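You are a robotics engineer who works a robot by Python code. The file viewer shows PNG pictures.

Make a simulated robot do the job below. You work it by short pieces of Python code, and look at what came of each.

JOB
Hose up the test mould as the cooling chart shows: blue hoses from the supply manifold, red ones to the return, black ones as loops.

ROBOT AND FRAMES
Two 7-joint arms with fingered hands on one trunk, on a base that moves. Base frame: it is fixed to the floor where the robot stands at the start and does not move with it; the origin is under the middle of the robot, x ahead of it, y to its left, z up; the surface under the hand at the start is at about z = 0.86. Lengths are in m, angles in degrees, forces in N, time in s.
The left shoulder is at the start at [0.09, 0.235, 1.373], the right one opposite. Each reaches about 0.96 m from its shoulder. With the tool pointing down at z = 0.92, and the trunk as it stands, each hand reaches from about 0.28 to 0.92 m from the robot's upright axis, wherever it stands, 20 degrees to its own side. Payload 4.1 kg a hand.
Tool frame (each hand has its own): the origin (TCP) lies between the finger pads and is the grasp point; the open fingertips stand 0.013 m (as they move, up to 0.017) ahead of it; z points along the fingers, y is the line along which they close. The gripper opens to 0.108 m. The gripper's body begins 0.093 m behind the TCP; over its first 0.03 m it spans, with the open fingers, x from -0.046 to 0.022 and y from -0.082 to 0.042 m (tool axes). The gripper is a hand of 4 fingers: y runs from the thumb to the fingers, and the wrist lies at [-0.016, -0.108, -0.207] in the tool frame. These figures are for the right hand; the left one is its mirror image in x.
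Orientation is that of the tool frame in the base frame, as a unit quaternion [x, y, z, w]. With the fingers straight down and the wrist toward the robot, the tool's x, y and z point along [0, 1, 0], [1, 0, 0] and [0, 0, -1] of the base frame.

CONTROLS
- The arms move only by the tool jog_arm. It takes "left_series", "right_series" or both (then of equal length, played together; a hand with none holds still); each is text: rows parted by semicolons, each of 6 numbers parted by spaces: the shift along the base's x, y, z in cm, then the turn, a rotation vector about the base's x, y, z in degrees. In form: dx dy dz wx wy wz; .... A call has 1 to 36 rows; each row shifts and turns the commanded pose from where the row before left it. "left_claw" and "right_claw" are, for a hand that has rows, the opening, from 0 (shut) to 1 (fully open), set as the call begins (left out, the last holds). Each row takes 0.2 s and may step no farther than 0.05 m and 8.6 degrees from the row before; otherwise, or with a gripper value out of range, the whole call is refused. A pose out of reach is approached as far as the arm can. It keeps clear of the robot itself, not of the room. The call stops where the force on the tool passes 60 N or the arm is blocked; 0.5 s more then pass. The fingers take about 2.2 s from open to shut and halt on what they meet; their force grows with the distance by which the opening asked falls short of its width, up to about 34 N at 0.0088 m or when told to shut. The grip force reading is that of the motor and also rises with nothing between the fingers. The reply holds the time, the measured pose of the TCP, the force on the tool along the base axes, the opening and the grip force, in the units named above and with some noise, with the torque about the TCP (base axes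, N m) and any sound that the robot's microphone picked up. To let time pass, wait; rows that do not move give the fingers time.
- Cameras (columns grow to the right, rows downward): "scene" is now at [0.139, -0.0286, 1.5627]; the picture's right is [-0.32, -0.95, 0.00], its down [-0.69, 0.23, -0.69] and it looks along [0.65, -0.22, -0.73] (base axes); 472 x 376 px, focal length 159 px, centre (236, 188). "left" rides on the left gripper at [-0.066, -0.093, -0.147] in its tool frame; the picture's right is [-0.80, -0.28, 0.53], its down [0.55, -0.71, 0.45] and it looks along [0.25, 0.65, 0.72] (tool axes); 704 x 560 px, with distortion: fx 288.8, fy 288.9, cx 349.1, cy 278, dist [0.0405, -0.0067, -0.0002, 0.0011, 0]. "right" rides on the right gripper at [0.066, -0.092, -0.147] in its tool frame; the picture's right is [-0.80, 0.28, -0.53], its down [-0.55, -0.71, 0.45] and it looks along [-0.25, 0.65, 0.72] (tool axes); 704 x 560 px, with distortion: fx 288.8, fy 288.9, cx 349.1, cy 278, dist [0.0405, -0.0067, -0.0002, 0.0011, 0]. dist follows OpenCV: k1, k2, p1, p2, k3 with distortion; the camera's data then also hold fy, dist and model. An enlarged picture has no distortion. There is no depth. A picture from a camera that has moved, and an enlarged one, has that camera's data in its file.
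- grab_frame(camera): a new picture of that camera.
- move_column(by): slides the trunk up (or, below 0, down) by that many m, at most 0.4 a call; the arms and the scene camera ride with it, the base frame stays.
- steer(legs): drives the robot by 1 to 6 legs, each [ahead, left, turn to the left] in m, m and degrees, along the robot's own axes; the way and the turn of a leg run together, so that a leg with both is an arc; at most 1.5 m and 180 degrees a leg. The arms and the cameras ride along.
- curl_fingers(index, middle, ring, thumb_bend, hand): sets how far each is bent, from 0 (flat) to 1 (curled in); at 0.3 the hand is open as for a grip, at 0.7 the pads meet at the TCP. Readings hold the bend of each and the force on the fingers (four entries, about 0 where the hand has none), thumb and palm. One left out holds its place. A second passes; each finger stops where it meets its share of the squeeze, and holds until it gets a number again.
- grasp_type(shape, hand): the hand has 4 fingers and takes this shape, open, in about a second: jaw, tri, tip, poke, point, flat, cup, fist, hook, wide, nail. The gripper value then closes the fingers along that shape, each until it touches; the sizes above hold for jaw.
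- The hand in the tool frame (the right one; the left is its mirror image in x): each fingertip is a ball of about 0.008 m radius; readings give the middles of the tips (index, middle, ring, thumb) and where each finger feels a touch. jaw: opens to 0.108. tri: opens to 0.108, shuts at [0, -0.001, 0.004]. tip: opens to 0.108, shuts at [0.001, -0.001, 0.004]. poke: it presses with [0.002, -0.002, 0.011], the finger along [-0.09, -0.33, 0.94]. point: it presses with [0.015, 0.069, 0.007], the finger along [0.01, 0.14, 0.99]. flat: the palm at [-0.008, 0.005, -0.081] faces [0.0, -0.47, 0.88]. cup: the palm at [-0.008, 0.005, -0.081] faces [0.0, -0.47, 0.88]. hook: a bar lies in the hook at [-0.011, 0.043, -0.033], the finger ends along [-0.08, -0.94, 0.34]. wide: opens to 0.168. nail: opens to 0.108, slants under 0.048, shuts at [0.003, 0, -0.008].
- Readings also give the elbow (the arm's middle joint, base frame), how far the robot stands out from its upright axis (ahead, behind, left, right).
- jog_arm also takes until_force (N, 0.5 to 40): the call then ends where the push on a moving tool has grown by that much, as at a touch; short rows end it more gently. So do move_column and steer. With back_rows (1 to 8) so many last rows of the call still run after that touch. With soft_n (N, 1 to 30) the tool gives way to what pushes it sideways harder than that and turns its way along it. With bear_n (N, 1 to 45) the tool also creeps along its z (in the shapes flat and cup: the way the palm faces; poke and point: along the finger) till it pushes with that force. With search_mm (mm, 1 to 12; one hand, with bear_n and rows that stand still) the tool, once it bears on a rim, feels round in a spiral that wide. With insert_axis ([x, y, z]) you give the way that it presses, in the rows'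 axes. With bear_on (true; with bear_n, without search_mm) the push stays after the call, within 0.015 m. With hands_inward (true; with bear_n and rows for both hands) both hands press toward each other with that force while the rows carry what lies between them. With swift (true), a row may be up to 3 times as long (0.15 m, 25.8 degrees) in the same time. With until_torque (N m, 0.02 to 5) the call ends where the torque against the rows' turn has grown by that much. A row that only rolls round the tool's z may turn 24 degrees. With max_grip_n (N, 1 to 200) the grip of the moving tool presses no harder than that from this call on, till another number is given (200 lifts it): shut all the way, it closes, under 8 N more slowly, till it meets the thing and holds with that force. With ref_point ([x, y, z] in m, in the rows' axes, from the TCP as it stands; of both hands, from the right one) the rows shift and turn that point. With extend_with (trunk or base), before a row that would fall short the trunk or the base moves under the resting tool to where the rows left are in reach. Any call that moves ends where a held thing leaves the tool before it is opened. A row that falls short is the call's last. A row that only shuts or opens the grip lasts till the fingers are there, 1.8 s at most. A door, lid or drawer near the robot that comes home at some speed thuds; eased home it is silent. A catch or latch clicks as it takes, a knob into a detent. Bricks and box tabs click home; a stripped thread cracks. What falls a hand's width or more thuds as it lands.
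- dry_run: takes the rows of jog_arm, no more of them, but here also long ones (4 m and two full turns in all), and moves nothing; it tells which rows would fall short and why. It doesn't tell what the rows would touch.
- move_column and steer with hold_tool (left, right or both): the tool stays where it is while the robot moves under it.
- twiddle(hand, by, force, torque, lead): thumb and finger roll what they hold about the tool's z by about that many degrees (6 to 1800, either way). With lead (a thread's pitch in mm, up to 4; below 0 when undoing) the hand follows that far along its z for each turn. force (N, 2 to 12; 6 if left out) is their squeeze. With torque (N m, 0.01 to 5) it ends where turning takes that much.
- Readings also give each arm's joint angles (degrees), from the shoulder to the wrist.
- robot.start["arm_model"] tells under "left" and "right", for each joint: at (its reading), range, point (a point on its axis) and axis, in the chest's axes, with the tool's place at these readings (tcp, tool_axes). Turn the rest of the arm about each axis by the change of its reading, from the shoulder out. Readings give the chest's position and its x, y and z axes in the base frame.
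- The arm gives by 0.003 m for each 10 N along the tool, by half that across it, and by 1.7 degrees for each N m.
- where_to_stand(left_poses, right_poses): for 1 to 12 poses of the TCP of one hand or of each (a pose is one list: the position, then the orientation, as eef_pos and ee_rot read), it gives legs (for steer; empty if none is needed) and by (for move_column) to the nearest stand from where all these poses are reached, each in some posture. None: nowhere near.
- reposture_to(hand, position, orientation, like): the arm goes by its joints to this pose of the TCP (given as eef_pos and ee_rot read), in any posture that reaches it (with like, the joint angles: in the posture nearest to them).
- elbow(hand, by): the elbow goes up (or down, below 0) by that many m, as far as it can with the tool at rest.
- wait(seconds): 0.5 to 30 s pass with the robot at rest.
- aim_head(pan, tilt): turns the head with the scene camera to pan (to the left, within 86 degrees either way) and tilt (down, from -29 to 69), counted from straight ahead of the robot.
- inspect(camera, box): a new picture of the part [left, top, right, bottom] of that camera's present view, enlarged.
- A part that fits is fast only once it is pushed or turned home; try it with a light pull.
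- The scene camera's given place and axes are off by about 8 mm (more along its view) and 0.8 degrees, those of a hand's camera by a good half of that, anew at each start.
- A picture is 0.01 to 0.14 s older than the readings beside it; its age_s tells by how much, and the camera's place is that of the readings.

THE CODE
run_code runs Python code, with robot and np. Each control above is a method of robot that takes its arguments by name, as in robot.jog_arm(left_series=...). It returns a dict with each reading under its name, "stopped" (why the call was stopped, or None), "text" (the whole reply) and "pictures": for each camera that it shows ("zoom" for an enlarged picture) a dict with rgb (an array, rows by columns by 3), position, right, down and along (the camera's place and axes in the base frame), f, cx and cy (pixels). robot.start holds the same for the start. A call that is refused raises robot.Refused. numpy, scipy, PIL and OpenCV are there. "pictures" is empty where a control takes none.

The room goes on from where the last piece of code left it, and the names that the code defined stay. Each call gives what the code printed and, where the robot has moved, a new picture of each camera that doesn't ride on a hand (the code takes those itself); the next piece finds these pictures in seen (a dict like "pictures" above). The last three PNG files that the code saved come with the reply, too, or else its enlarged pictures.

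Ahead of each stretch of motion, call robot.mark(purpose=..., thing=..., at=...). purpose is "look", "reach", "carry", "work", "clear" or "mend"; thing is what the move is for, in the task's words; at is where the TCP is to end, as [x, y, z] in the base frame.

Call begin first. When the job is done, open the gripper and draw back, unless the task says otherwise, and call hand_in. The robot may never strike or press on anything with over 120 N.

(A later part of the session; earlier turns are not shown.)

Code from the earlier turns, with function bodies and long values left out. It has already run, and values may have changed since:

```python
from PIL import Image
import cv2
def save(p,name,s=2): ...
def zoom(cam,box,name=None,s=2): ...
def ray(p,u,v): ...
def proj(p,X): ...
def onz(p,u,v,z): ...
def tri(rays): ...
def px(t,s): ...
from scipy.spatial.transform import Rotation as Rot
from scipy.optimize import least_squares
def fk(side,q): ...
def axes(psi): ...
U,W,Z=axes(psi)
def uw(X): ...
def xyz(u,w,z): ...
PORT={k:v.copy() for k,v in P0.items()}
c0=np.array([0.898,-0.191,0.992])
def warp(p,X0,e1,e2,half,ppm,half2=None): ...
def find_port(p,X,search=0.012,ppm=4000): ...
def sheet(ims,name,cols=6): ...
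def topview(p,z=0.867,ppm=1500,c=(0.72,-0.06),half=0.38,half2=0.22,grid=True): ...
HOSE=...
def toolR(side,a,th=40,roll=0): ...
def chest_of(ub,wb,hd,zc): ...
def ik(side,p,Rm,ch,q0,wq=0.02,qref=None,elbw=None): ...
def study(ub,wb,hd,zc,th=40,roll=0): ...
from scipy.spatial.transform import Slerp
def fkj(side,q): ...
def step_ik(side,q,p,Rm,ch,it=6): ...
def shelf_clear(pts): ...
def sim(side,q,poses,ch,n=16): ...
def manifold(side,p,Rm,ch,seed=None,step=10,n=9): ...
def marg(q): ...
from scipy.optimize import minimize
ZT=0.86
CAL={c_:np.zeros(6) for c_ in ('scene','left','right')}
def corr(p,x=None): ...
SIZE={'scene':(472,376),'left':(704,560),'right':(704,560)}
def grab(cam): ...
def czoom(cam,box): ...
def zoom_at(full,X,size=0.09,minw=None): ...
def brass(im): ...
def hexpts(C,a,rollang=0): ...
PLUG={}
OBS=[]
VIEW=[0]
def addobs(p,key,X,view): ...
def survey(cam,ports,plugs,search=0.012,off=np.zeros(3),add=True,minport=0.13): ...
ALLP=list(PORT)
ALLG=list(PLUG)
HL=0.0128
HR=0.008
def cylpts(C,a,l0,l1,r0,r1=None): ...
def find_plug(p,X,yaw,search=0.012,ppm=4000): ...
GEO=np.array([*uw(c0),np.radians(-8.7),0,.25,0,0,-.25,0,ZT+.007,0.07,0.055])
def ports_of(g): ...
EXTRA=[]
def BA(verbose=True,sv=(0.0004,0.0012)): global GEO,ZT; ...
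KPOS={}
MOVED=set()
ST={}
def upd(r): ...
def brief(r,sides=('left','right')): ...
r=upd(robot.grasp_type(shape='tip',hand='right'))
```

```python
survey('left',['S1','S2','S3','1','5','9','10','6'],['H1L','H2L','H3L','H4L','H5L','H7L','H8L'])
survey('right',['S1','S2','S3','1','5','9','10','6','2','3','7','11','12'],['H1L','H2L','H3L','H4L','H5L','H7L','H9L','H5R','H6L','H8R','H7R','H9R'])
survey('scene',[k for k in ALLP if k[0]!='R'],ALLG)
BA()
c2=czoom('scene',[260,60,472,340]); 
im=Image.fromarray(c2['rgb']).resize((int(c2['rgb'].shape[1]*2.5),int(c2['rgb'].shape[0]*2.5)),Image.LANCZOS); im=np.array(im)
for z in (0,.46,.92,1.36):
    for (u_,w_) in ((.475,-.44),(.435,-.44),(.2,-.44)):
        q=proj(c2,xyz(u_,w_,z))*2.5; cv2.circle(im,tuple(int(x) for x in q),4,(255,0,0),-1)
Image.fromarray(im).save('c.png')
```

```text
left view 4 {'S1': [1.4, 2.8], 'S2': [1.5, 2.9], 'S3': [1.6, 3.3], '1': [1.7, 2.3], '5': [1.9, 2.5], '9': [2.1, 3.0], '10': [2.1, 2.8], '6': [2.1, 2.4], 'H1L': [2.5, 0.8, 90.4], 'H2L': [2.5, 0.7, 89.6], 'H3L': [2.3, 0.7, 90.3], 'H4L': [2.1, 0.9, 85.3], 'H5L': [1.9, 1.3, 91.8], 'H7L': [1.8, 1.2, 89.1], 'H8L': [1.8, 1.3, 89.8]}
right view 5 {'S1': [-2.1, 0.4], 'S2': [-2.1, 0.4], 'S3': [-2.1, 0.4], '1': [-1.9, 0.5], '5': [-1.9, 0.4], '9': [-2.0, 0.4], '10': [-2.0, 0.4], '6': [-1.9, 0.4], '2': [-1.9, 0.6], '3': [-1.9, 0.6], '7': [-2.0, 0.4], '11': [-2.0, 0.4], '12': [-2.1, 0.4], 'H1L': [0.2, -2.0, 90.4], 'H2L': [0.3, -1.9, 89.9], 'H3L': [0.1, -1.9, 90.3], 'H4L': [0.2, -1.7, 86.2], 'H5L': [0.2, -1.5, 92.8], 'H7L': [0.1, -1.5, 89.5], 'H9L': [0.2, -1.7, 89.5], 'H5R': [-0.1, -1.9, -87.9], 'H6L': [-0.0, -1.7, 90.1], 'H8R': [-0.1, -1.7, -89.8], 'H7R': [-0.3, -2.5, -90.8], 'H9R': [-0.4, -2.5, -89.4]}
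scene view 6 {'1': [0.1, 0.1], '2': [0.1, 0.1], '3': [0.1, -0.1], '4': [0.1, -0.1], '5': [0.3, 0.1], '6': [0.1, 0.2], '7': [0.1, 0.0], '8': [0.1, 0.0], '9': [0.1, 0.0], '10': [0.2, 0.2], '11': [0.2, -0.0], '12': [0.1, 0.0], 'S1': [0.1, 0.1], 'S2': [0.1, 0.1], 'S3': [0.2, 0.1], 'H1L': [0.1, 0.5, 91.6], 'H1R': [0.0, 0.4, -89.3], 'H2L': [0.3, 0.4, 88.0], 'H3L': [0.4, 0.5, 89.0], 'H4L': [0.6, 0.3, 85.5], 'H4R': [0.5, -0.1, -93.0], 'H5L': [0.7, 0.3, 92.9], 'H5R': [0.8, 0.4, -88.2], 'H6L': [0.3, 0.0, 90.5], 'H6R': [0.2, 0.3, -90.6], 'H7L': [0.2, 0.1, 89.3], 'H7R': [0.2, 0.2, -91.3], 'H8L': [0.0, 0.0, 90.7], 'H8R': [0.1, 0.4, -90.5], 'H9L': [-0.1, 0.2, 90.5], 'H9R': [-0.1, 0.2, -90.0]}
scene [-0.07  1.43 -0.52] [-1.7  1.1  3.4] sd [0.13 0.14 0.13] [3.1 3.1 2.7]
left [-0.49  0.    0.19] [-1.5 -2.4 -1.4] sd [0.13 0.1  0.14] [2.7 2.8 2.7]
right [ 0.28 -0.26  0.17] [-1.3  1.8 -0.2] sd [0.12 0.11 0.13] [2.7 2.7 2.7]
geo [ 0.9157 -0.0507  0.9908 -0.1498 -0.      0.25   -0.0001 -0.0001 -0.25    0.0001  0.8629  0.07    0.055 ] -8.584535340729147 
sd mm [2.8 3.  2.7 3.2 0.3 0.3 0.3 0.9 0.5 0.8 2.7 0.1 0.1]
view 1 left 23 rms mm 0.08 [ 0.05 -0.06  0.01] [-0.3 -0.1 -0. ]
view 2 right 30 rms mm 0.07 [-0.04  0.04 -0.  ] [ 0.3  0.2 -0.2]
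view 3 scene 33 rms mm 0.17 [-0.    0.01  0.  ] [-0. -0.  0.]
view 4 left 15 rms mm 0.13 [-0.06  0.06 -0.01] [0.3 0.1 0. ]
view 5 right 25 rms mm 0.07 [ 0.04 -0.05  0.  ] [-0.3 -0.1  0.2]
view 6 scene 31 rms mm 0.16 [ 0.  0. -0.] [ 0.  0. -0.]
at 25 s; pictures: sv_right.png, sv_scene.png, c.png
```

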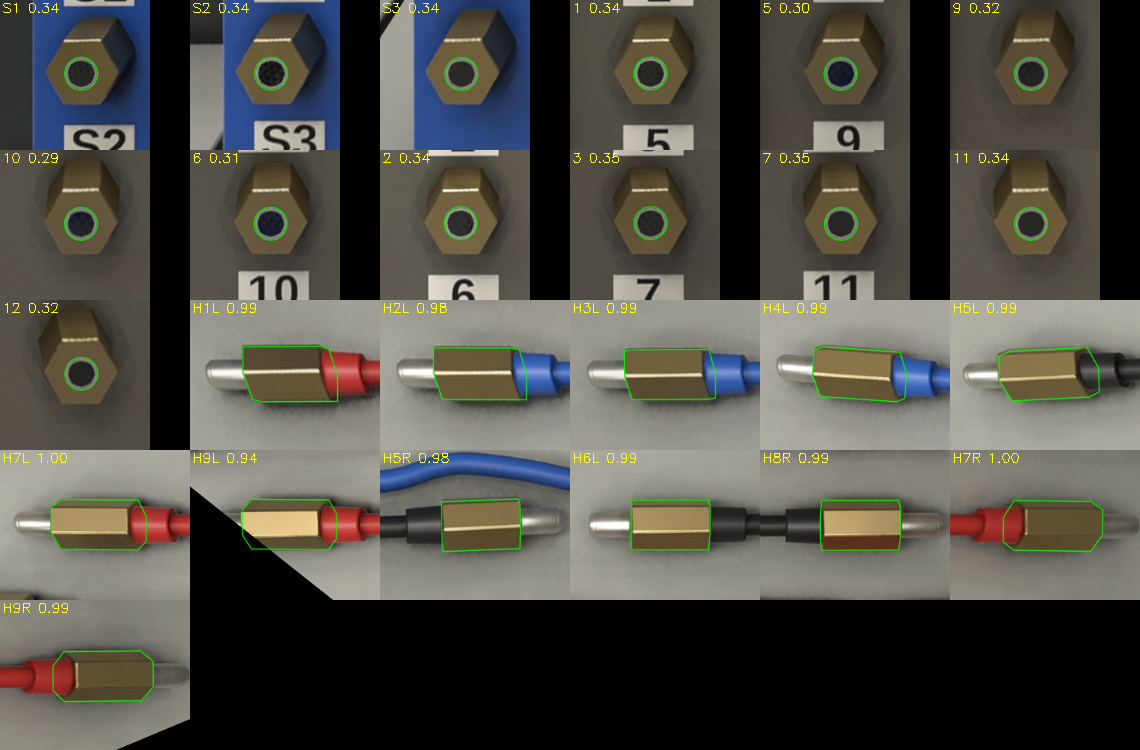

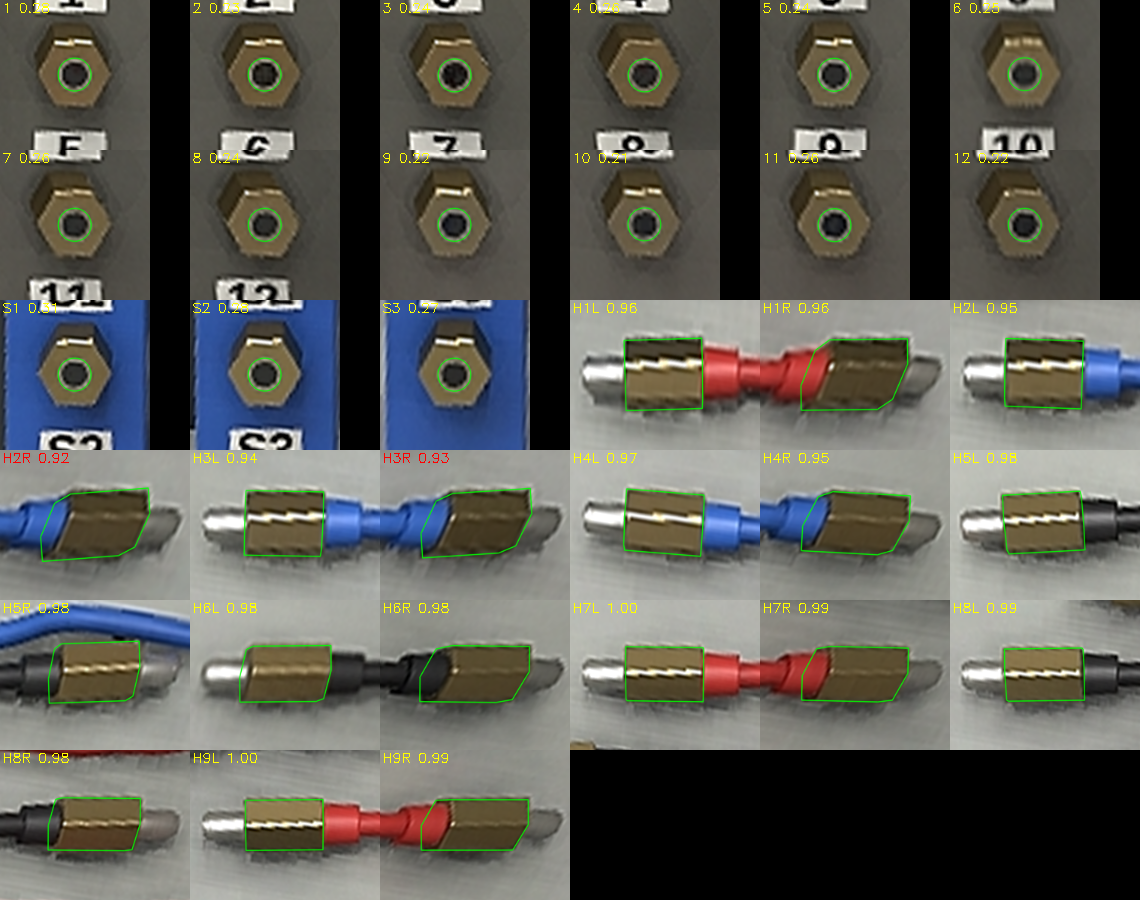

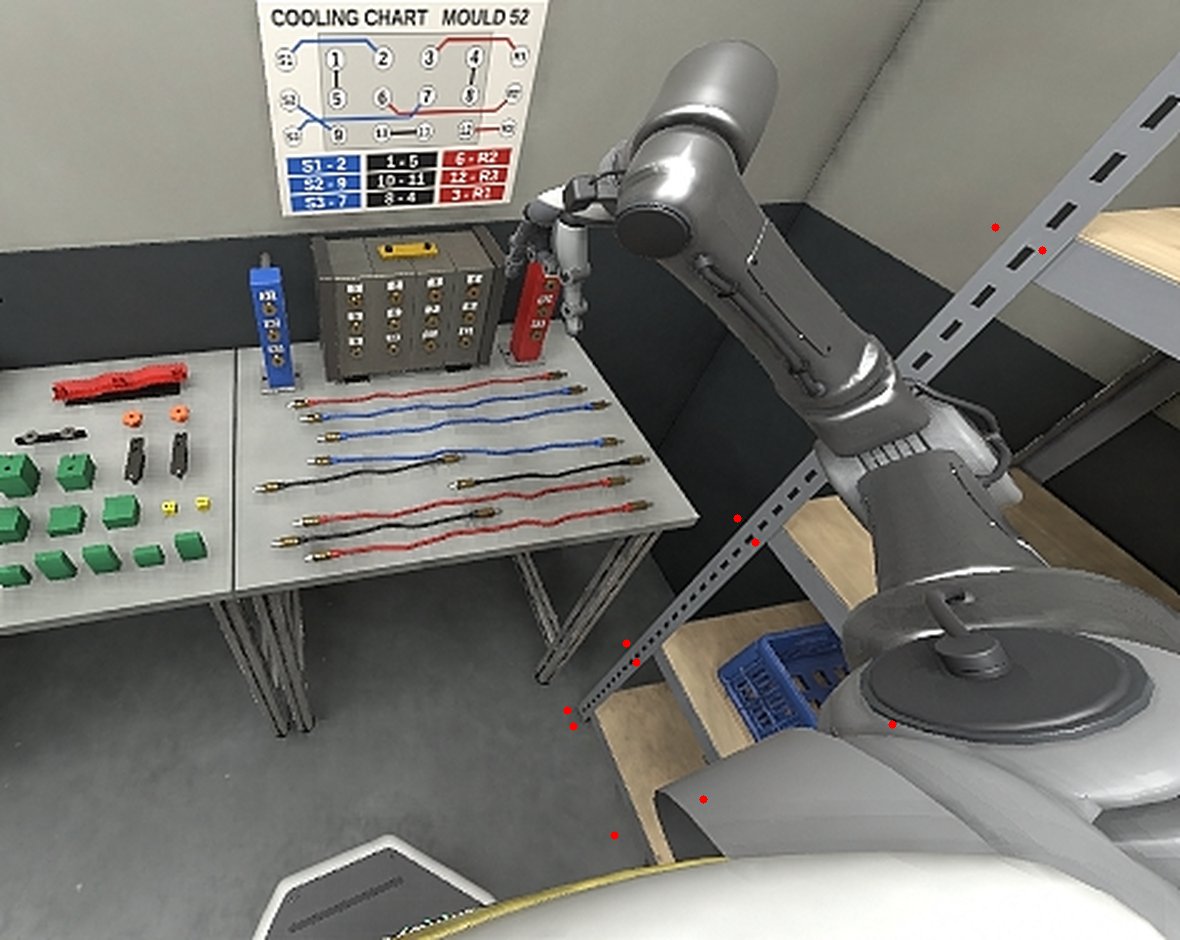

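```python
psi=GEO[3]; U,W,Z=axes(psi); GEO[:3]=uw((PORT['6']+PORT['7'])/2)
for k in KPOS: KPOS[k]=uw(PLUG[k][0])[:2]
YAW={'H1L':90.3,'H1R':-89.5,'H2L':89.5,'H2R':-90.3,'H3L':90.2,'H3R':-89.3,'H4L':85.6,'H4R':-94.4,'H5L':92.3,'H5R':-87.6,'H6L':90.3,'H6R':-90.3,'H7L':89.3,'H7R':-90.8,'H8L':90.,'H8R':-89.9,'H9L':90.3,'H9R':-89.5}
for k in YAW: PLUG[k][1]=YAW[k]
def dirn(y): return U*np.cos(np.radians(y))+W*np.sin(np.radians(y))
def chest_now(): return np.array(ST['chest position']),np.array(ST['chest axes']).T
STAND=(0.16,0.14,-11,1.36); chF=chest_of(*STAND)
gL=(PLUG['H1L'][0],toolR('left',dirn(85),40,-2)); gR=(PLUG['H1R'][0],toolR('right',dirn(-82),40,-3))
for side,g,k,ro in (('left',gL,'12',5),('right',gR,'R3',35)):
    ready=(g[0]+Z*.11-U*.09,g[1])
    for q,pts in manifold(side,*ready,chF)[::2]:
        q1,c1,e1,m1,p1=sim(side,q,[ready,g],chF,5)
        q2,c2_,e2,m2,p2=sim(side,q1,[g,(PORT[k]-U*.045,toolR(side,U,40,ro)),(PORT[k]-U*.012,toolR(side,U,40,ro))],chF,10)
        print(side,np.round(q).astype(int),np.round(p1[3],2),'m',round(m1),'|',np.round(q2).astype(int),np.round(p2[3],2),'clr %.3f e %.3f m %.0f'%(c2_,e2,m2))
```

```text
left [  53   26  -79   97   12 -114   69] [0.6  0.33 1.15] m 6 | [  75    3 -106   47   37  -20   16] [0.62 0.2  1.25] clr 0.413 e 0.000 m 26
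left [  46   22  -69   95    1 -114   59] [0.58 0.33 1.12] m 6 | [ 72   3 -96  47  37 -24   5] [0.61 0.21 1.23] clr 0.413 e 0.000 m 26
left [  39   17  -60   92  -10 -112   48] [0.55 0.32 1.1 ] m 7 | [ 67   2 -85  46  35 -28  -5] [0.6  0.21 1.21] clr 0.413 e 0.000 m 25
left [  34   11  -51   90  -22 -109   39] [0.53 0.3  1.08] m 11 | [ 63   0 -74  46  32 -31 -15] [0.59 0.21 1.19] clr 0.413 e 0.000 m 23
left [  29    4  -41   87  -33 -104   30] [0.51 0.28 1.06] m 16 | [ 59  -3 -61  44  27 -35 -25] [0.57 0.2  1.17] clr 0.413 e 0.000 m 20
left [ 25  -4 -32  85 -44 -97  22] [0.49 0.26 1.06] m 19 | [ 56  -7 -49  43  22 -37 -34] [0.55 0.18 1.15] clr 0.413 e 0.000 m 16
left [ 21 -13 -22  83 -54 -89  15] [0.47 0.23 1.06] m 11 | [ 54 -12 -35  41  15 -39 -44] [0.53 0.16 1.15] clr 0.413 e 0.000 m 11
left [ 19 -22 -11  82 -64 -80  10] [0.46 0.21 1.06] m 3 | [ 53 -17 -20  38   7 -40 -53] [0.52 0.14 1.15] clr 0.413 e 0.000 m 4
right [ 45  54 -72  96   5 -65  47] [ 0.44 -0.31  1.16] m 53 | [  86   38 -142   66   40    6   -9] [ 0.53 -0.3   1.37] clr -0.016 e 0.000 m 5
right [ 37  49 -58  95   2 -66  36] [ 0.43 -0.3   1.13] m 52 | [  88   36 -143   70   70    4  -36] [ 0.54 -0.29  1.38] clr -0.021 e 0.000 m 4
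right [ 30  42 -45  94  -2 -67  25] [ 0.42 -0.28  1.11] m 50 | [  74   45 -106   71   79  -22  -70] [ 0.5  -0.34  1.32] clr -0.025 e 0.000 m 41
right [ 25  34 -33  93  -6 -67  13] [ 0.41 -0.25  1.09] m 45 | [ 62  45 -83  71  70 -34 -78] [ 0.47 -0.36  1.27] clr -0.027 e 0.000 m 48
right [ 22  24 -22  92 -10 -67   1] [ 0.41 -0.22  1.07] m 39 | [ 54  42 -64  70  63 -45 -84] [ 0.45 -0.35  1.22] clr -0.018 e 0.000 m 42
right [ 21  14 -11  91 -15 -65 -11] [ 0.42 -0.19  1.06] m 33 | [ 47  36 -48  69  55 -53 -92] [ 0.44 -0.33  1.17] clr 0.005 e 0.000 m 35
right [ 22   4   0  90 -19 -62 -24] [ 0.42 -0.15  1.06] m 26 | [ 43  29 -32  67  46 -61 -99] [ 0.44 -0.29  1.14] clr 0.042 e 0.000 m 28
right [ 25  -6  12  90 -23 -59 -35] [ 0.43 -0.12  1.07] m 18 | [  41   21  -18   65   37  -67 -108] [ 0.44 -0.25  1.12] clr 0.090 e 0.000 m 22
right [ 29 -14  24  89 -27 -56 -47] [ 0.45 -0.09  1.08] m 10 | [  41   13   -3   63   26  -72 -116] [ 0.45 -0.21  1.1 ] clr 0.139 e 0.000 m 16
right [ 36 -21  37  89 -29 -52 -58] [ 0.46 -0.07  1.1 ] m 3 | [  43    6   11   61   16  -74 -125] [ 0.47 -0.17  1.11] clr 0.175 e 0.000 m 12
at 25 s; pictures: none, as the robot has not moved
```

```python
chN=chest_now(); RDY={}
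for side,g,j3 in (('left',gL,-42),('right',gR,0)):
    ready=(g[0]+Z*.11-U*.09,g[1]); m=manifold(side,*ready,chF,step=5,n=16); q=min(m,key=lambda t:abs(t[0][2]-j3))[0]
    P,Rr,_=fk(side,q); RDY[side]=(chN[0]+chN[1]@P,chN[1]@Rr,q); print(side,np.round(q),uw(RDY[side][0]))
    q0=np.array(ST[side+'_joint angles'])
    for t in np.linspace(0,1,6):
        P,Rr,pts=fk(side,q0*(1-t)+q*t); pts=uw(chN[0]+pts@chN[1].T); print('   ',np.round(uw(chN[0]+chN[1]@P),2),np.round(pts[3],2),round(shelf_clear(pts),3))
def leg_to(u,w,hd):
    x,y=ST['chest position'][:2]; ax=np.array(ST['chest axes'][0]); h0=np.arctan2(ax[1],ax[0])
    p0=np.array([x,y])-0.004*ax[:2]; p1=xyz(u,w,0)[:2]; dh=psi+np.radians(hd)-h0
    hm=h0+dh/2; d=p1-p0; k=1 if abs(dh)<1e-4 else (dh/2)/np.sin(dh/2)
    return [float(k*(np.cos(hm)*d[0]+np.sin(hm)*d[1])),float(k*(-np.sin(hm)*d[0]+np.cos(hm)*d[1])),float(np.degrees(dh))]
print(leg_to(*STAND[:3]))
```

```text
left [  29.    4.  -41.   87.  -33. -104.   30.] [0.5814 0.3935 0.9705]
    [0.59 0.44 1.27] [0.3  0.7  1.36] 0.778
    [0.64 0.44 1.22] [0.32 0.66 1.28] 0.778
    [0.67 0.44 1.15] [0.32 0.62 1.2 ] 0.779
    [0.66 0.43 1.08] [0.31 0.56 1.13] 0.746
    [0.63 0.42 1.02] [0.28 0.5  1.07] 0.698
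    [0.58 0.39 0.97] [0.24 0.43 1.03] 0.639
right [ 22.   4.   0.  90. -19. -62. -24.] [ 0.7521 -0.0827  0.9698]
    [ 0.61 -0.11  1.24] [ 0.33 -0.34  1.22] 0.013
    [ 0.67 -0.11  1.21] [ 0.34 -0.3   1.16] 0.058
    [ 0.72 -0.12  1.16] [ 0.34 -0.24  1.11] 0.112
    [ 0.75 -0.12  1.1 ] [ 0.33 -0.18  1.07] 0.172
    [ 0.76 -0.11  1.03] [ 0.31 -0.12  1.04] 0.236
    [ 0.75 -0.08  0.97] [ 0.28 -0.05  1.02] 0.304
[0.16333387237953612, -0.017894336935113407, -19.464214380623275]
at 25 s; pictures: none, as the robot has not moved
```

```python
robot.mark(purpose='reach',thing='red hose (12-R3)',at=[float(x) for x in gR[0]+Z*.11-U*.09])
for side in ('right','left'):
    p,Rm,q=RDY[side]
    r=upd(robot.reposture_to(hand=side,position=[float(x) for x in p],orientation=[float(x) for x in Rot.from_matrix(Rm).as_quat()],like=[float(x) for x in q])); brief(r,(side,))
print(r['chest position'],r['trunk travel left (down, up)'])
save(grab('left'),'l.png',1.5); save(grab('right'),'r.png',1.5)
```

```text
t 28.3 stopped None []
  right uwz [ 0.7523 -0.0815  0.9684] F [-0.2  0.1  0. ] gap 0.0999 grip 0.0 q [ 22   4  -1  92 -19 -63 -23] elb [ 0.279 -0.055  1.015]
t 31.6 stopped None []
  left uwz [0.582  0.3944 0.9706] F [0.6 0.7 0.4] gap 0.1035 grip 0.0 q [  28    3  -40   88  -35 -103   28] elb [0.232 0.421 1.027]
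[0.0267, 0.1604, 1.3591] [-0.866, 0.074]
at 33 s; pictures: scene, l.png, r.png
```

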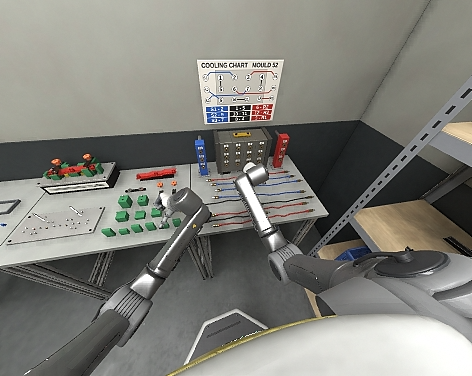

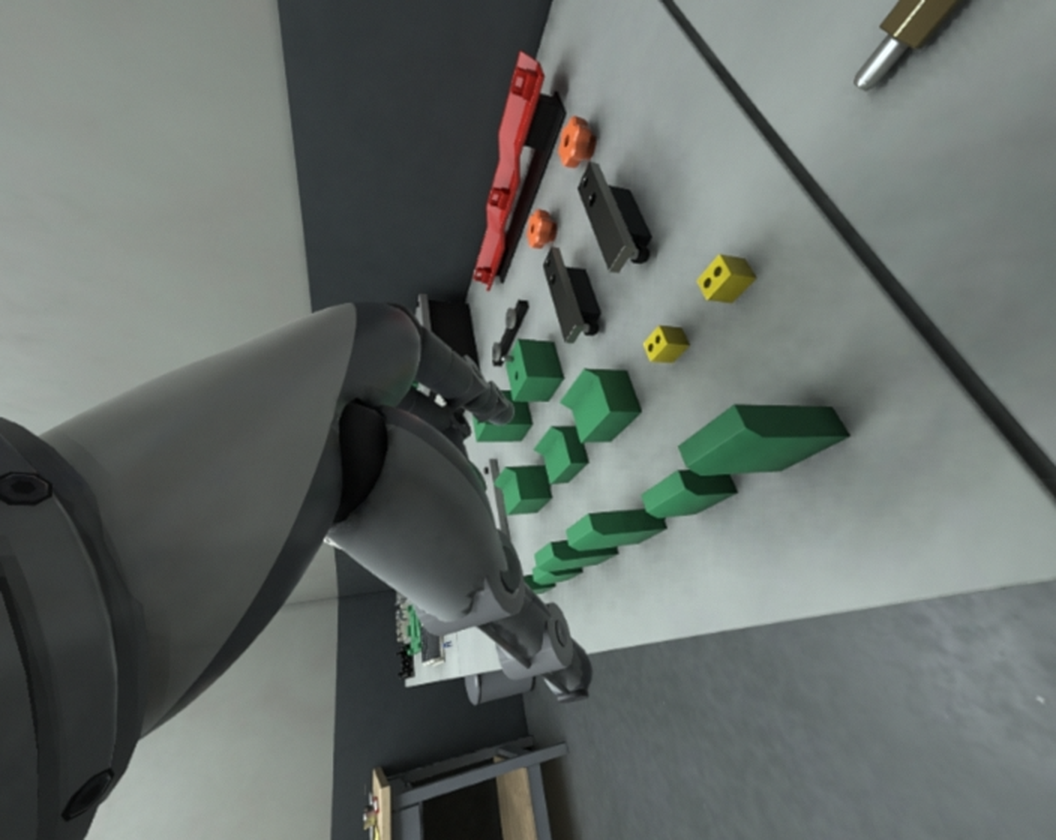

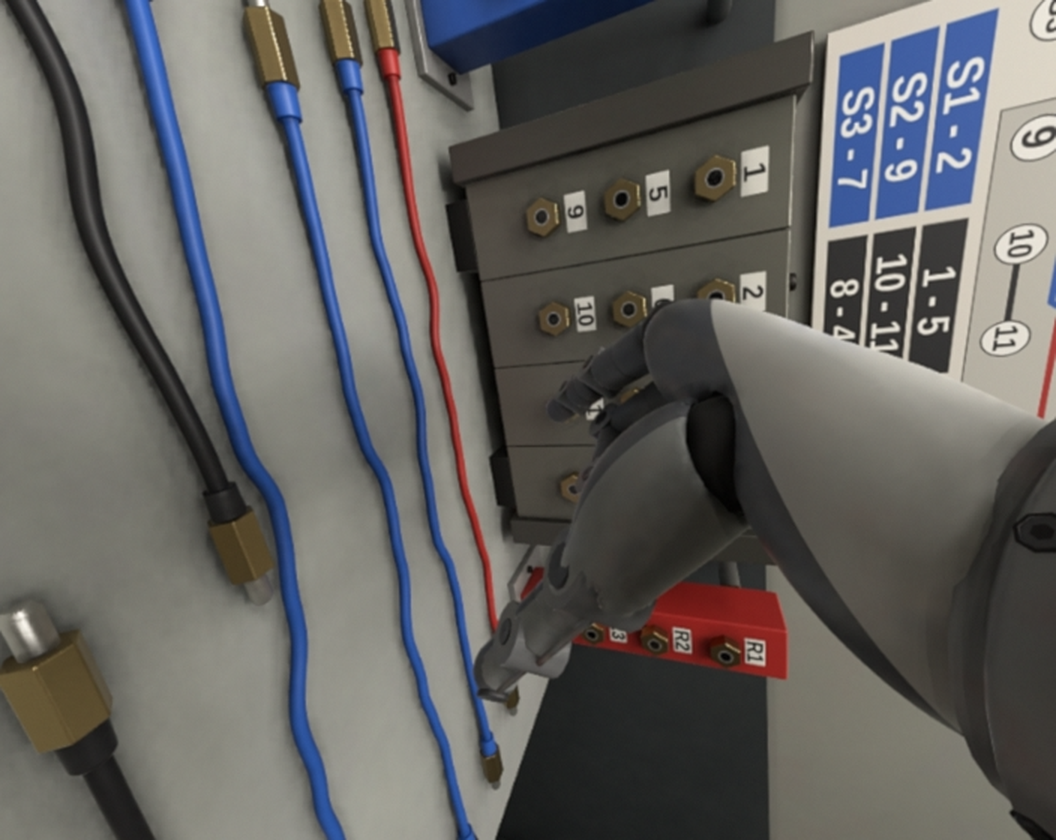

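```python
survey('right',['1','5','9','10','R1','R2'],['H3L','H5R','H2R'])
r=upd(robot.steer(legs=[leg_to(*STAND[:3])])); brief(r); print(r['robot x, y, heading'],uw(r['chest position']),r['chest axes'])
save(grab('left'),'l.png',1.5); save(grab('right'),'r.png',1.5)
```

```text
right view 7 {'1': [-1.9, 3.1], '5': [-2.1, 3.4], '9': [-2.1, 3.6], '10': [-1.7, 3.7], 'R1': [0.1, 3.4], 'R2': [0.0, 3.6], 'H3L': [4.9, 0.0, 89.9], 'H5R': [4.1, -4.1, -88.1]}
t 39.3 stopped None []
  left uwz [0.7866 0.1633 0.9709] F [-0.7 -0.1 -0.1] gap 0.1035 grip 0.1 q [  28    3  -40   88  -35 -103   28] elb [0.467 0.31  1.028]
  right uwz [ 0.7874 -0.3438  0.9696] F [ 0.4  1.  -0.9] gap 0.0999 grip 0.0 q [ 22   5  -1  92 -19 -63 -23] elb [ 0.35  -0.161  1.018]
[0.1771, 0.1164, -19.6] [0.1624 0.1393 1.3587] [[0.9422, -0.335, -0.0035], [0.335, 0.9422, 0.0006], [0.0031, -0.0017, 1.0]]
at 40 s; pictures: scene, sv_right.png, l.png, r.png
```

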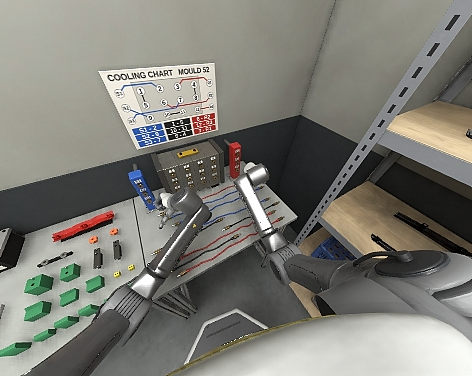

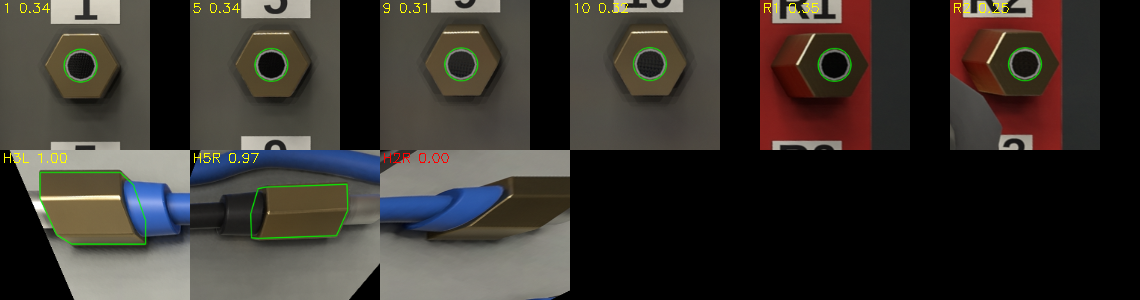

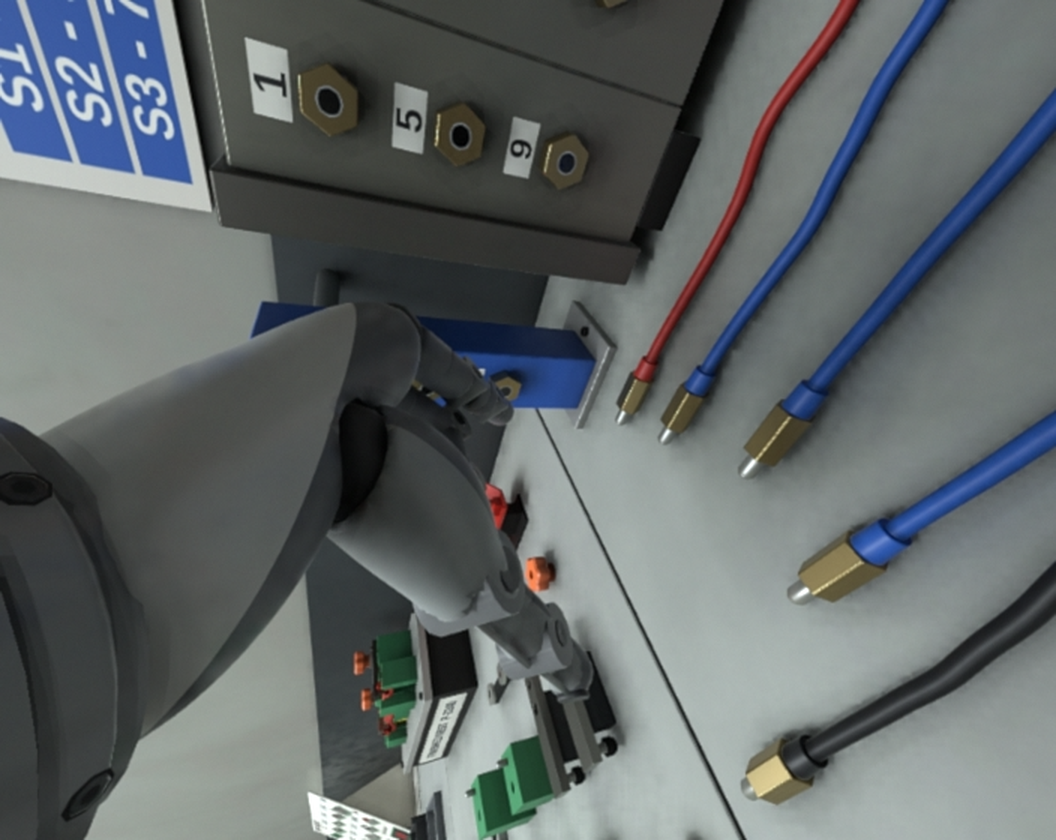

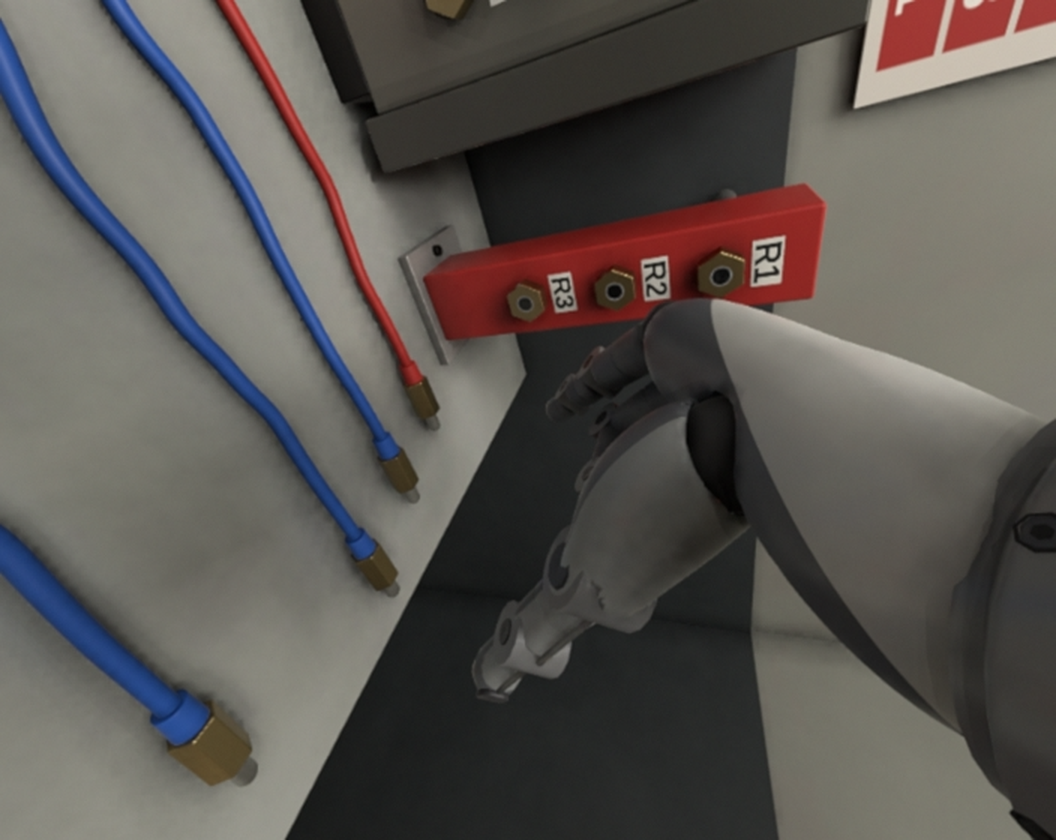

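```python
def vcam(p,X,half=0.034,ppm=4000):
    d=X-p['position']; D=np.linalg.norm(d); d=d/D; e1=np.cross(d,Z); e1/=np.linalg.norm(e1); e2=np.cross(d,e1)
    im=warp(p,X,e1,e2,half,ppm); N=im.shape[0]//2
    return dict(rgb=im,position=p['position'],right=e1,down=e2,along=d,f=D*ppm,cx=N,cy=N)
def hull(v,P): return cv2.convexHull((proj(v,P)*16).astype(np.int32))
def brassmask(im,th=0.2):
    m=(cv2.GaussianBlur(brass(im),(0,0),1.0)>th).astype(np.uint8); m=cv2.morphologyEx(m,cv2.MORPH_CLOSE,cv2.getStructuringElement(cv2.MORPH_ELLIPSE,(11,11))); return cv2.morphologyEx(m,cv2.MORPH_OPEN,np.ones((3,3),np.uint8))
def rendplug(v,C,a,ro=0):
    T=np.zeros(v['rgb'].shape[:2],np.uint8); h=hull(v,hexpts(C,a,ro)); cv2.fillConvexPoly(T,h,255,cv2.LINE_AA,4); s_=(v['position']-C)@a
    if s_<-HL: cv2.fillConvexPoly(T,hull(v,cylpts(C,a,-HL,-HL-.012,.0062,.0056)),0,cv2.LINE_AA,4)
    if s_>HL: cv2.fillConvexPoly(T,hull(v,cylpts(C,a,HL,HL+.014,.004)),0,cv2.LINE_AA,4)
    return T,h
def drawplug(v,vis,C,a,ro=0,col=(0,255,0)):
    for P in (hexpts(C,a,ro),cylpts(C,a,-HL,-HL-.012,.0062,.0056),np.vstack([cylpts(C,a,HL,HL+NL-.002,.004),cylpts(C,a,HL,HL+NL,.002)])):
        cv2.polylines(vis,[hull(v,P)],True,col,1,cv2.LINE_AA,4)
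NL=0.015
def find_plug(p,X,yaw,search=0.012,ppm=4000):
    v=vcam(p,X,0.034,ppm); im=v['rgb']; N=im.shape[0]//2
    n,lab,st,ce=cv2.connectedComponentsWithStats(brassmask(im))
    cand=[(np.hypot(*(ce[i]-N)),i) for i in range(1,n) if st[i,4]>1200*(ppm/4000)**2]
    if not cand or min(cand)[0]>search*ppm: return None,None,0,im
    i=min(cand)[1]; M_=cv2.GaussianBlur((lab==i).astype(np.float32),(0,0),1.5)
    def pose(x): return onz(v,N+x[0],N+x[1],X[2]),dirn(x[2])
    def cost(x):
        T=cv2.GaussianBlur(rendplug(v,*pose(x))[0].astype(np.float32)/255,(0,0),1.5); return ((T-M_)**2).sum()/M_.sum()
    x0=np.r_[ce[i]-N,yaw]
    s=minimize(cost,x0,method='Nelder-Mead',options=dict(initial_simplex=[x0,x0+[2,0,0],x0+[0,2,0],x0+[0,0,6]],xatol=.1,fatol=1e-4))
    C,a=pose(s.x); vis=im.copy(); drawplug(v,vis,C,a)
    return C,float(s.x[2]),1-s.fun,vis[35:-35,8:-8]
survey('left',['1','5','9'],['H1L','H2L','H3L','H4L','H5L'])
survey('right',['R1','R2','R3'],['H1R','H2R','H3R','H4R'])
survey('scene',ALLP,['H7L','H8L','H9L','H5R','H6L','H8R','H7R','H9R','H6R'])
BA()
```

```text
left view 8 {'1': [0.9, 2.0], '5': [1.0, 2.6], '9': [1.1, 2.8], 'H2L': [3.2, 3.0, 88.3], 'H3L': [1.9, 2.3, 90.0], 'H4L': [0.9, 2.7, 86.8], 'H5L': [0.5, 4.0, 92.6]}
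right view 9 {'R1': [-3.6, 4.9], 'R2': [-3.7, 4.8], 'R3': [-3.8, 4.9], 'H1R': [5.9, -8.0, -92.0], 'H2R': [5.1, -9.0, -90.0], 'H3R': [3.4, -9.8, -90.4], 'H4R': [0.6, -8.7, -94.4]}
scene view 10 {'1': [-0.9, -0.4], '2': [-0.9, -0.2], '3': [-1.1, -0.3], '4': [-1.1, -0.3], '5': [-0.9, -0.4], '6': [-0.9, -0.4], '7': [-0.9, -0.2], '8': [-1.0, -0.2], '10': [-0.9, -0.2], '11': [-0.9, -0.2], '12': [-1.1, -0.2], 'S1': [-0.7, -0.1], 'S2': [-0.7, -0.3], 'S3': [-0.7, -0.4], 'R3': [-1.0, -0.2], 'R1': [-1.1, -0.1], 'R2': [-1.1, -0.1], 'H9L': [-0.8, -0.7, 90.7], 'H5R': [-0.0, -0.7, -88.0], 'H6L': [-0.4, -1.0, 90.0], 'H8R': [-0.6, -0.6, -90.1], 'H7R': [-0.4, -0.7, -90.8], 'H9R': [-0.6, -0.7, -90.2], 'H6R': [-0.3, -0.6, -90.4]}
scene [-0.07  1.53 -0.45] [-3.   0.4 -2.4] sd [0.1  0.09 0.08] [1.6 1.7 1.4]
left [-0.33  0.03  0.19] [-3.4  0.  -6.6] sd [0.1  0.07 0.08] [0.8 1.1 1.4]
right [ 0.19 -0.19  0.26] [-2.   1.  -7.1] sd [0.08 0.08 0.07] [0.8 1.  1.2]
geo [ 0.9107 -0.0522  0.9967 -0.1515  0.0001  0.2496 -0.0003 -0.0002 -0.2494  0.0003  0.869   0.0699  0.0549] -8.68054921851423 
sd mm [1.4 0.7 0.7 1.8 0.3 0.2 0.2 0.5 0.3 0.3 0.8 0.1 0.1]
view 1 left 23 rms mm 0.13 [ 0.07 -0.07  0.02] [-0.5 -0.2 -0.2]
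view 2 right 30 rms mm 0.12 [-0.03  0.06 -0.02] [ 0.6  0.3 -0.4]
view 3 scene 33 rms mm 0.18 [-0.   -0.01  0.  ] [-0.1  0.  -0. ]
view 4 left 15 rms mm 0.17 [-0.05  0.06 -0.03] [ 0.3 -0.1 -0. ]
view 5 right 25 rms mm 0.09 [ 0.04  0.   -0.01] [-0.  -0.1  0.3]
view 6 scene 31 rms mm 0.17 [ 0.01 -0.   -0.  ] [-0.  -0.   0.1]
view 7 right 8 rms mm 0.16 [-0.02  0.03  0.02] [ 0.2 -0.1 -0. ]
view 8 left 7 rms mm 0.20 [-0.03  0.01  0.01] [0.1 0.3 0.2]
view 9 right 7 rms mm 0.13 [ 0.01 -0.1   0.02] [-0.7 -0.1  0.1]
view 10 scene 24 rms mm 0.12 [-0.01  0.02 -0.01] [ 0.1  0.  -0. ]
at 52 s; pictures: sv_left.png, sv_right.png, sv_scene.png
```

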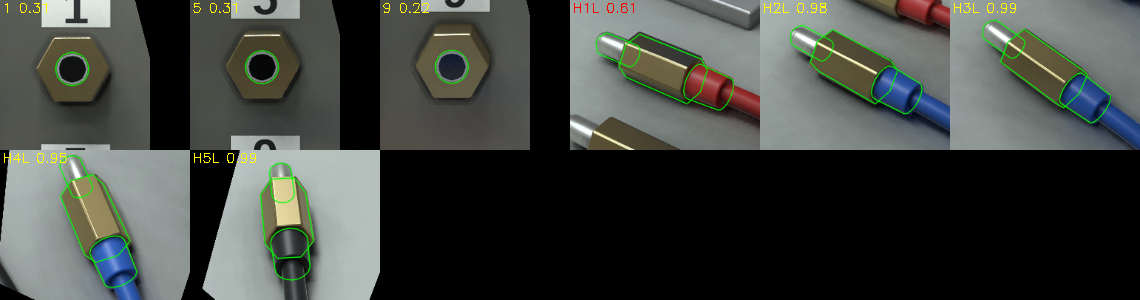

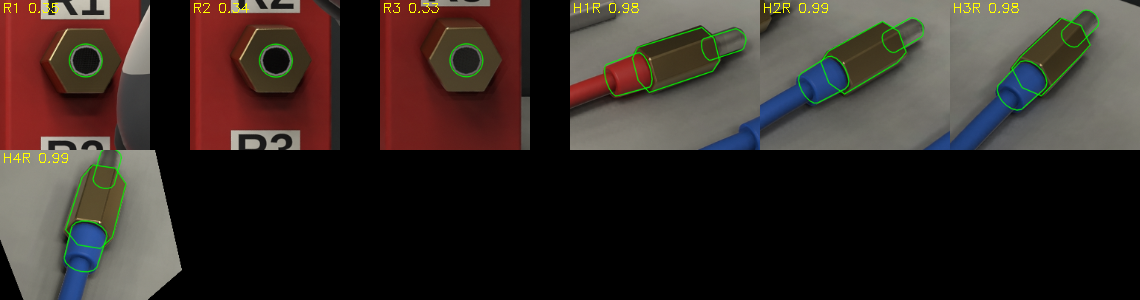

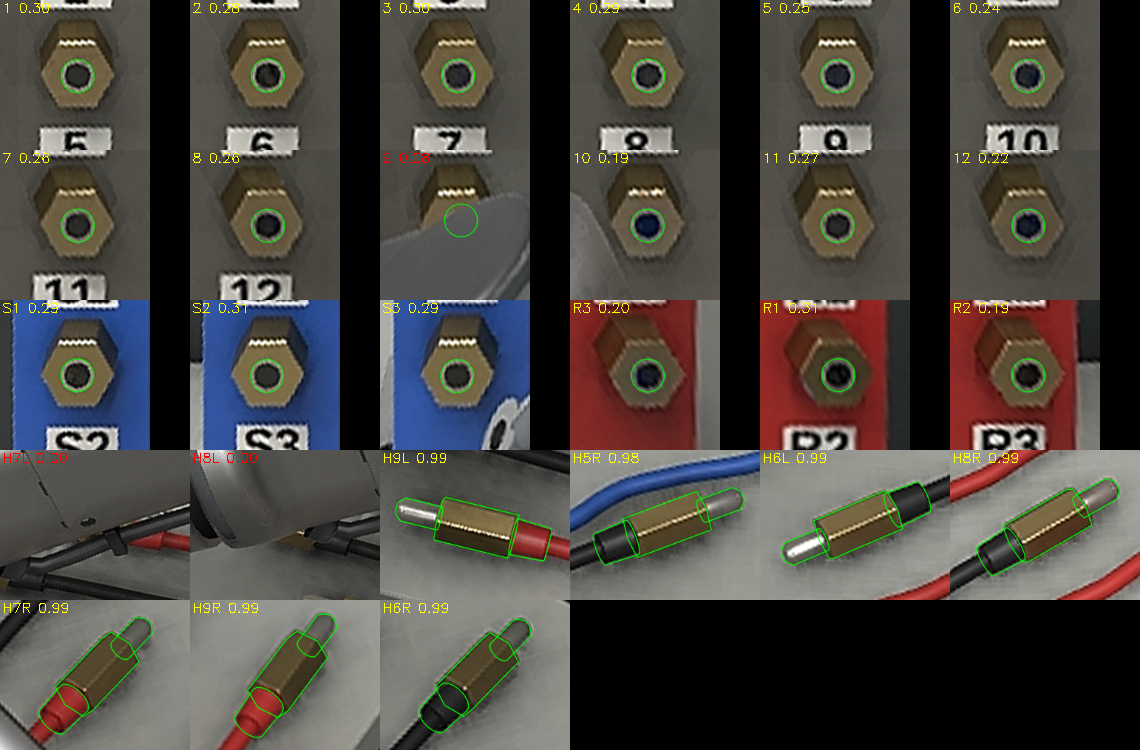

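```python
from scipy.ndimage import gaussian_filter1d
SIDES=('left','right')
def pose(side,r=None):
    r=r or ST; return np.array(r[side+'_eef_pos'],float),Rot.from_quat(r[side+'_ee_rot']).as_matrix()
def dense(start,wps,vp=0.04,va=7.0,blend=1.2):
    pts=[start]+list(wps); P=[pts[0][0]]; Q=[Rot.from_matrix(pts[0][1]).as_quat()]
    for (p0,R0),(p1,R1) in zip(pts[:-1],pts[1:]):
        ang=np.degrees(Rot.from_matrix(R1@R0.T).magnitude()); n=max(2,int(np.ceil(20*max(np.linalg.norm(p1-p0)/vp,ang/va))))
        t=np.linspace(0,1,n+1)[1:]; P+=list(p0+(p1-p0)*t[:,None]); Q+=list(Slerp([0,1],Rot.from_matrix([R0,R1]))(t).as_quat())
    P=np.array(P); Q=np.array(Q)
    for i in range(1,len(Q)):
        if Q[i]@Q[i-1]<0: Q[i]*=-1
    A=np.hstack([P,Q])
    if len(wps)>1 and blend>0:
        k=len(A)-1; B=np.vstack([2*A[0]-A[k:0:-1],A,2*A[-1]-A[-2::-1]]); A=gaussian_filter1d(B,min(blend*10,k/4),axis=0,mode='nearest')[k:2*k+1]; A[0]=np.r_[P[0],Q[0]]; A[-1]=np.r_[P[-1],Q[-1]]
    return A
def resample(A,n,ease=True):
    v=np.ones(n)
    if ease and n>=4: v[0]=.55; v[-1]=.35; v[-2]=.7
    s=np.r_[0,np.cumsum(v)]/v.sum()*(len(A)-1)
    B=np.stack([np.interp(s,np.arange(len(A)),A[:,j]) for j in range(7)],1)
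    return [(b[:3],Rot.from_quat(b[3:]).as_matrix()) for b in B]
def rows(path):
    return ['%.3f %.3f %.3f %.3f %.3f %.3f'%(*(100*(b[0]-a[0])),*np.degrees(Rot.from_matrix(b[1]@a[1].T).as_rotvec())) for a,b in zip(path[:-1],path[1:])]
def plan(wl=None,wr=None,nmin=1,vp=0.04,va=7.5,blend=1.2,start=None):
    D={s:dense((start or {}).get(s) or pose(s),w,vp,va,blend) for s,w in (('left',wl),('right',wr)) if w}
    n=max(int(np.ceil((len(A)-1)/20)) for A in D.values()); n=max(nmin,n+(2 if n>=3 else 0))
    return {s:resample(A,n) for s,A in D.items()}
def predict(paths,verbose=True,q0=None):
    ch=chest_now(); out={}
    for s,path in paths.items():
        q=np.array((q0 or {}).get(s,ST[s+'_joint angles']),float); cl=9;em=0;mm=999;zl=9
        for p,Rm in path:
            q,e,pts=step_ik(s,q,p,Rm,ch); em=max(em,e); mm=min(mm,marg(q)); zl=min(zl,pts[3][2])
            if s=='right': cl=min(cl,shelf_clear(pts))
        out[s]=q
        if verbose: print(' pred',s,len(path)-1,'rows q',np.round(q).astype(int),'elb',np.round(pts[3],2),'err %.3f margin %.0f shelf %.3f elbz %.2f'%(em,mm,cl,zl))
    return out
def run(paths,show=True,hold=0,**kw):
    RW={s:rows(p)+['0 0 0 0 0 0']*hold for s,p in paths.items()}; n=len(next(iter(RW.values())))
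    for i in range(0,n,36):
        r=upd(robot.jog_arm(**{s+'_series':'; '.join(v[i:i+36]) for s,v in RW.items()},**kw))
        if r['stopped']: break
    if show: brief(r,list(paths))
    return r
def dry(paths):
    r=robot.dry_run(**{s+'_series':'; '.join(rows(p)[:36]) for s,p in paths.items()}); print([l for l in r['text'].split('\n') if 'fingertips' not in l])
for i in range(3):
    r=robot.grab_frame(camera='left'); print(r.keys(),r.get('left_eef_pos'),r['pictures']['left']['position'],r['pictures']['left']['along'])
PC={'left':np.array([-.001,-.001,.0055]),'right':np.array([.001,-.001,.0055])}
def tcp_for(side,C,Rm): return (C-Rm@PC[side],Rm)
RL=toolR('left',dirn(85),40,-2); RR=toolR('right',dirn(-82),40,-3)
print(uw(PLUG['H1L'][0]),uw(PLUG['H1R'][0]))
pp=plan([tcp_for('left',PLUG['H1L'][0]+Z*.03-U*.015,RL)],[tcp_for('right',PLUG['H1R'][0]+Z*.03-U*.015,RR)],nmin=9); predict(pp); dry(pp)
```

```text
dict_keys(['stopped', 'text', 'taken', 'pictures']) None [ 0.6756 -0.0754  1.0381] [ 0.7975  0.4772 -0.3692]
dict_keys(['stopped', 'text', 'taken', 'pictures']) None [ 0.6756 -0.0754  1.0381] [ 0.7975  0.4772 -0.3692]
dict_keys(['stopped', 'text', 'taken', 'pictures']) None [ 0.6756 -0.0754  1.0381] [ 0.7975  0.4772 -0.3692]
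[0.8707 0.1645 0.869 ] [ 0.8719 -0.3406  0.869 ]
 pred left 9 rows q [ 34   2 -39  66 -30 -88  38] elb [0.5  0.29 1.05] err 0.000 margin 12 shelf 9.000 elbz 1.03
 pred right 9 rows q [ 30   4  -1  65 -25 -47 -13] elb [ 0.4  -0.16  1.04] err 0.000 margin 27 shelf 0.177 elbz 1.02
['every row is in reach']
at 55 s; pictures: scene
```

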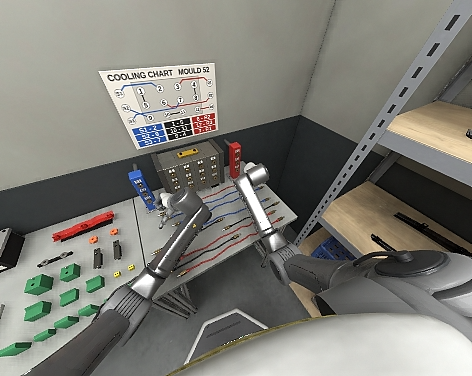

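```python
robot.mark(purpose='reach',thing='red hose (12-R3)',at=[float(x) for x in PLUG['H1R'][0]])
r=run(pp,left_claw=0.26,right_claw=0.26)
for s in SIDES: print(s,r[s+'_fingertips'],uw(pp[s][-1][0]),np.degrees(Rot.from_matrix(pose(s)[1]@pp[s][-1][1].T).as_rotvec()))
def tips(side,r=None):
    r=r or ST; p,Rm=pose(side,r); return p+np.array(r[side+'_fingertips'])@Rm.T
def view_hand(side,X,cam=None,size=0.12,half=0.045,ppm=5000,plug=None):
    full=grab(cam or side); z_=zoom_at(full,X,size=size)
    if z_ is None: return np.zeros((10,10,3),np.uint8)
    v=vcam(z_,X,half,ppm); vis=v['rgb'].copy()
    for t in tips(side)[[0,3]]:
        q=proj(v,t); cv2.circle(vis,tuple(int(x*16) for x in q),int(16*0.008*v['f']/np.linalg.norm(t-v['position'])),(255,255,0),1,cv2.LINE_AA,4)
    if plug is not None: drawplug(v,vis,*plug)
    return vis
sheet([view_hand(s,PLUG[k][0]+Z*.015,size=.16,half=.055,plug=(PLUG[k][0],dirn(PLUG[k][1]))) for s,k in (('left','H1L'),('right','H1R'))],'v.png',2)
save(grab('left'),'l.png',1.5); save(grab('right'),'r.png',1.5)
```

```text
t 57.4 stopped None ["left joints allow a turn about the tool's z of: [120.0, -60.0]", "right joints allow a turn about the tool's z of: [90.0, -90.0]"]
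  left uwz [0.8553 0.1623 0.9026] F [-0.1 -0.1  0.2] gap 0.0252 grip 0.0 q [ 33   3 -39  67 -31 -89  37] elb [0.494 0.293 1.05 ]
  right uwz [ 0.8585 -0.3375  0.9045] F [ 0.4 -0.2  0.4] gap 0.0272 grip 0.1 q [ 29  13 -15  68 -19 -51  -1] elb [ 0.386 -0.206  1.047]
left [[-0.0007, 0.0189, 0.0041], [0.0107, -0.005, -0.0518], [0.0274, -0.0067, -0.0599], [0.0013, -0.0194, 0.0026]] [0.8563 0.1617 0.9038] [ 0.1833  0.1894 -0.2917]
right [[-0.0006, 0.0217, 0.0041], [-0.0099, -0.0036, -0.0513], [-0.027, -0.0084, -0.0599], [-0.0011, -0.0225, 0.0033]] [ 0.8573 -0.3377  0.9039] [ 0.3295  0.1599 -0.0984]
at 57 s; pictures: scene, v.png, l.png, r.png
```

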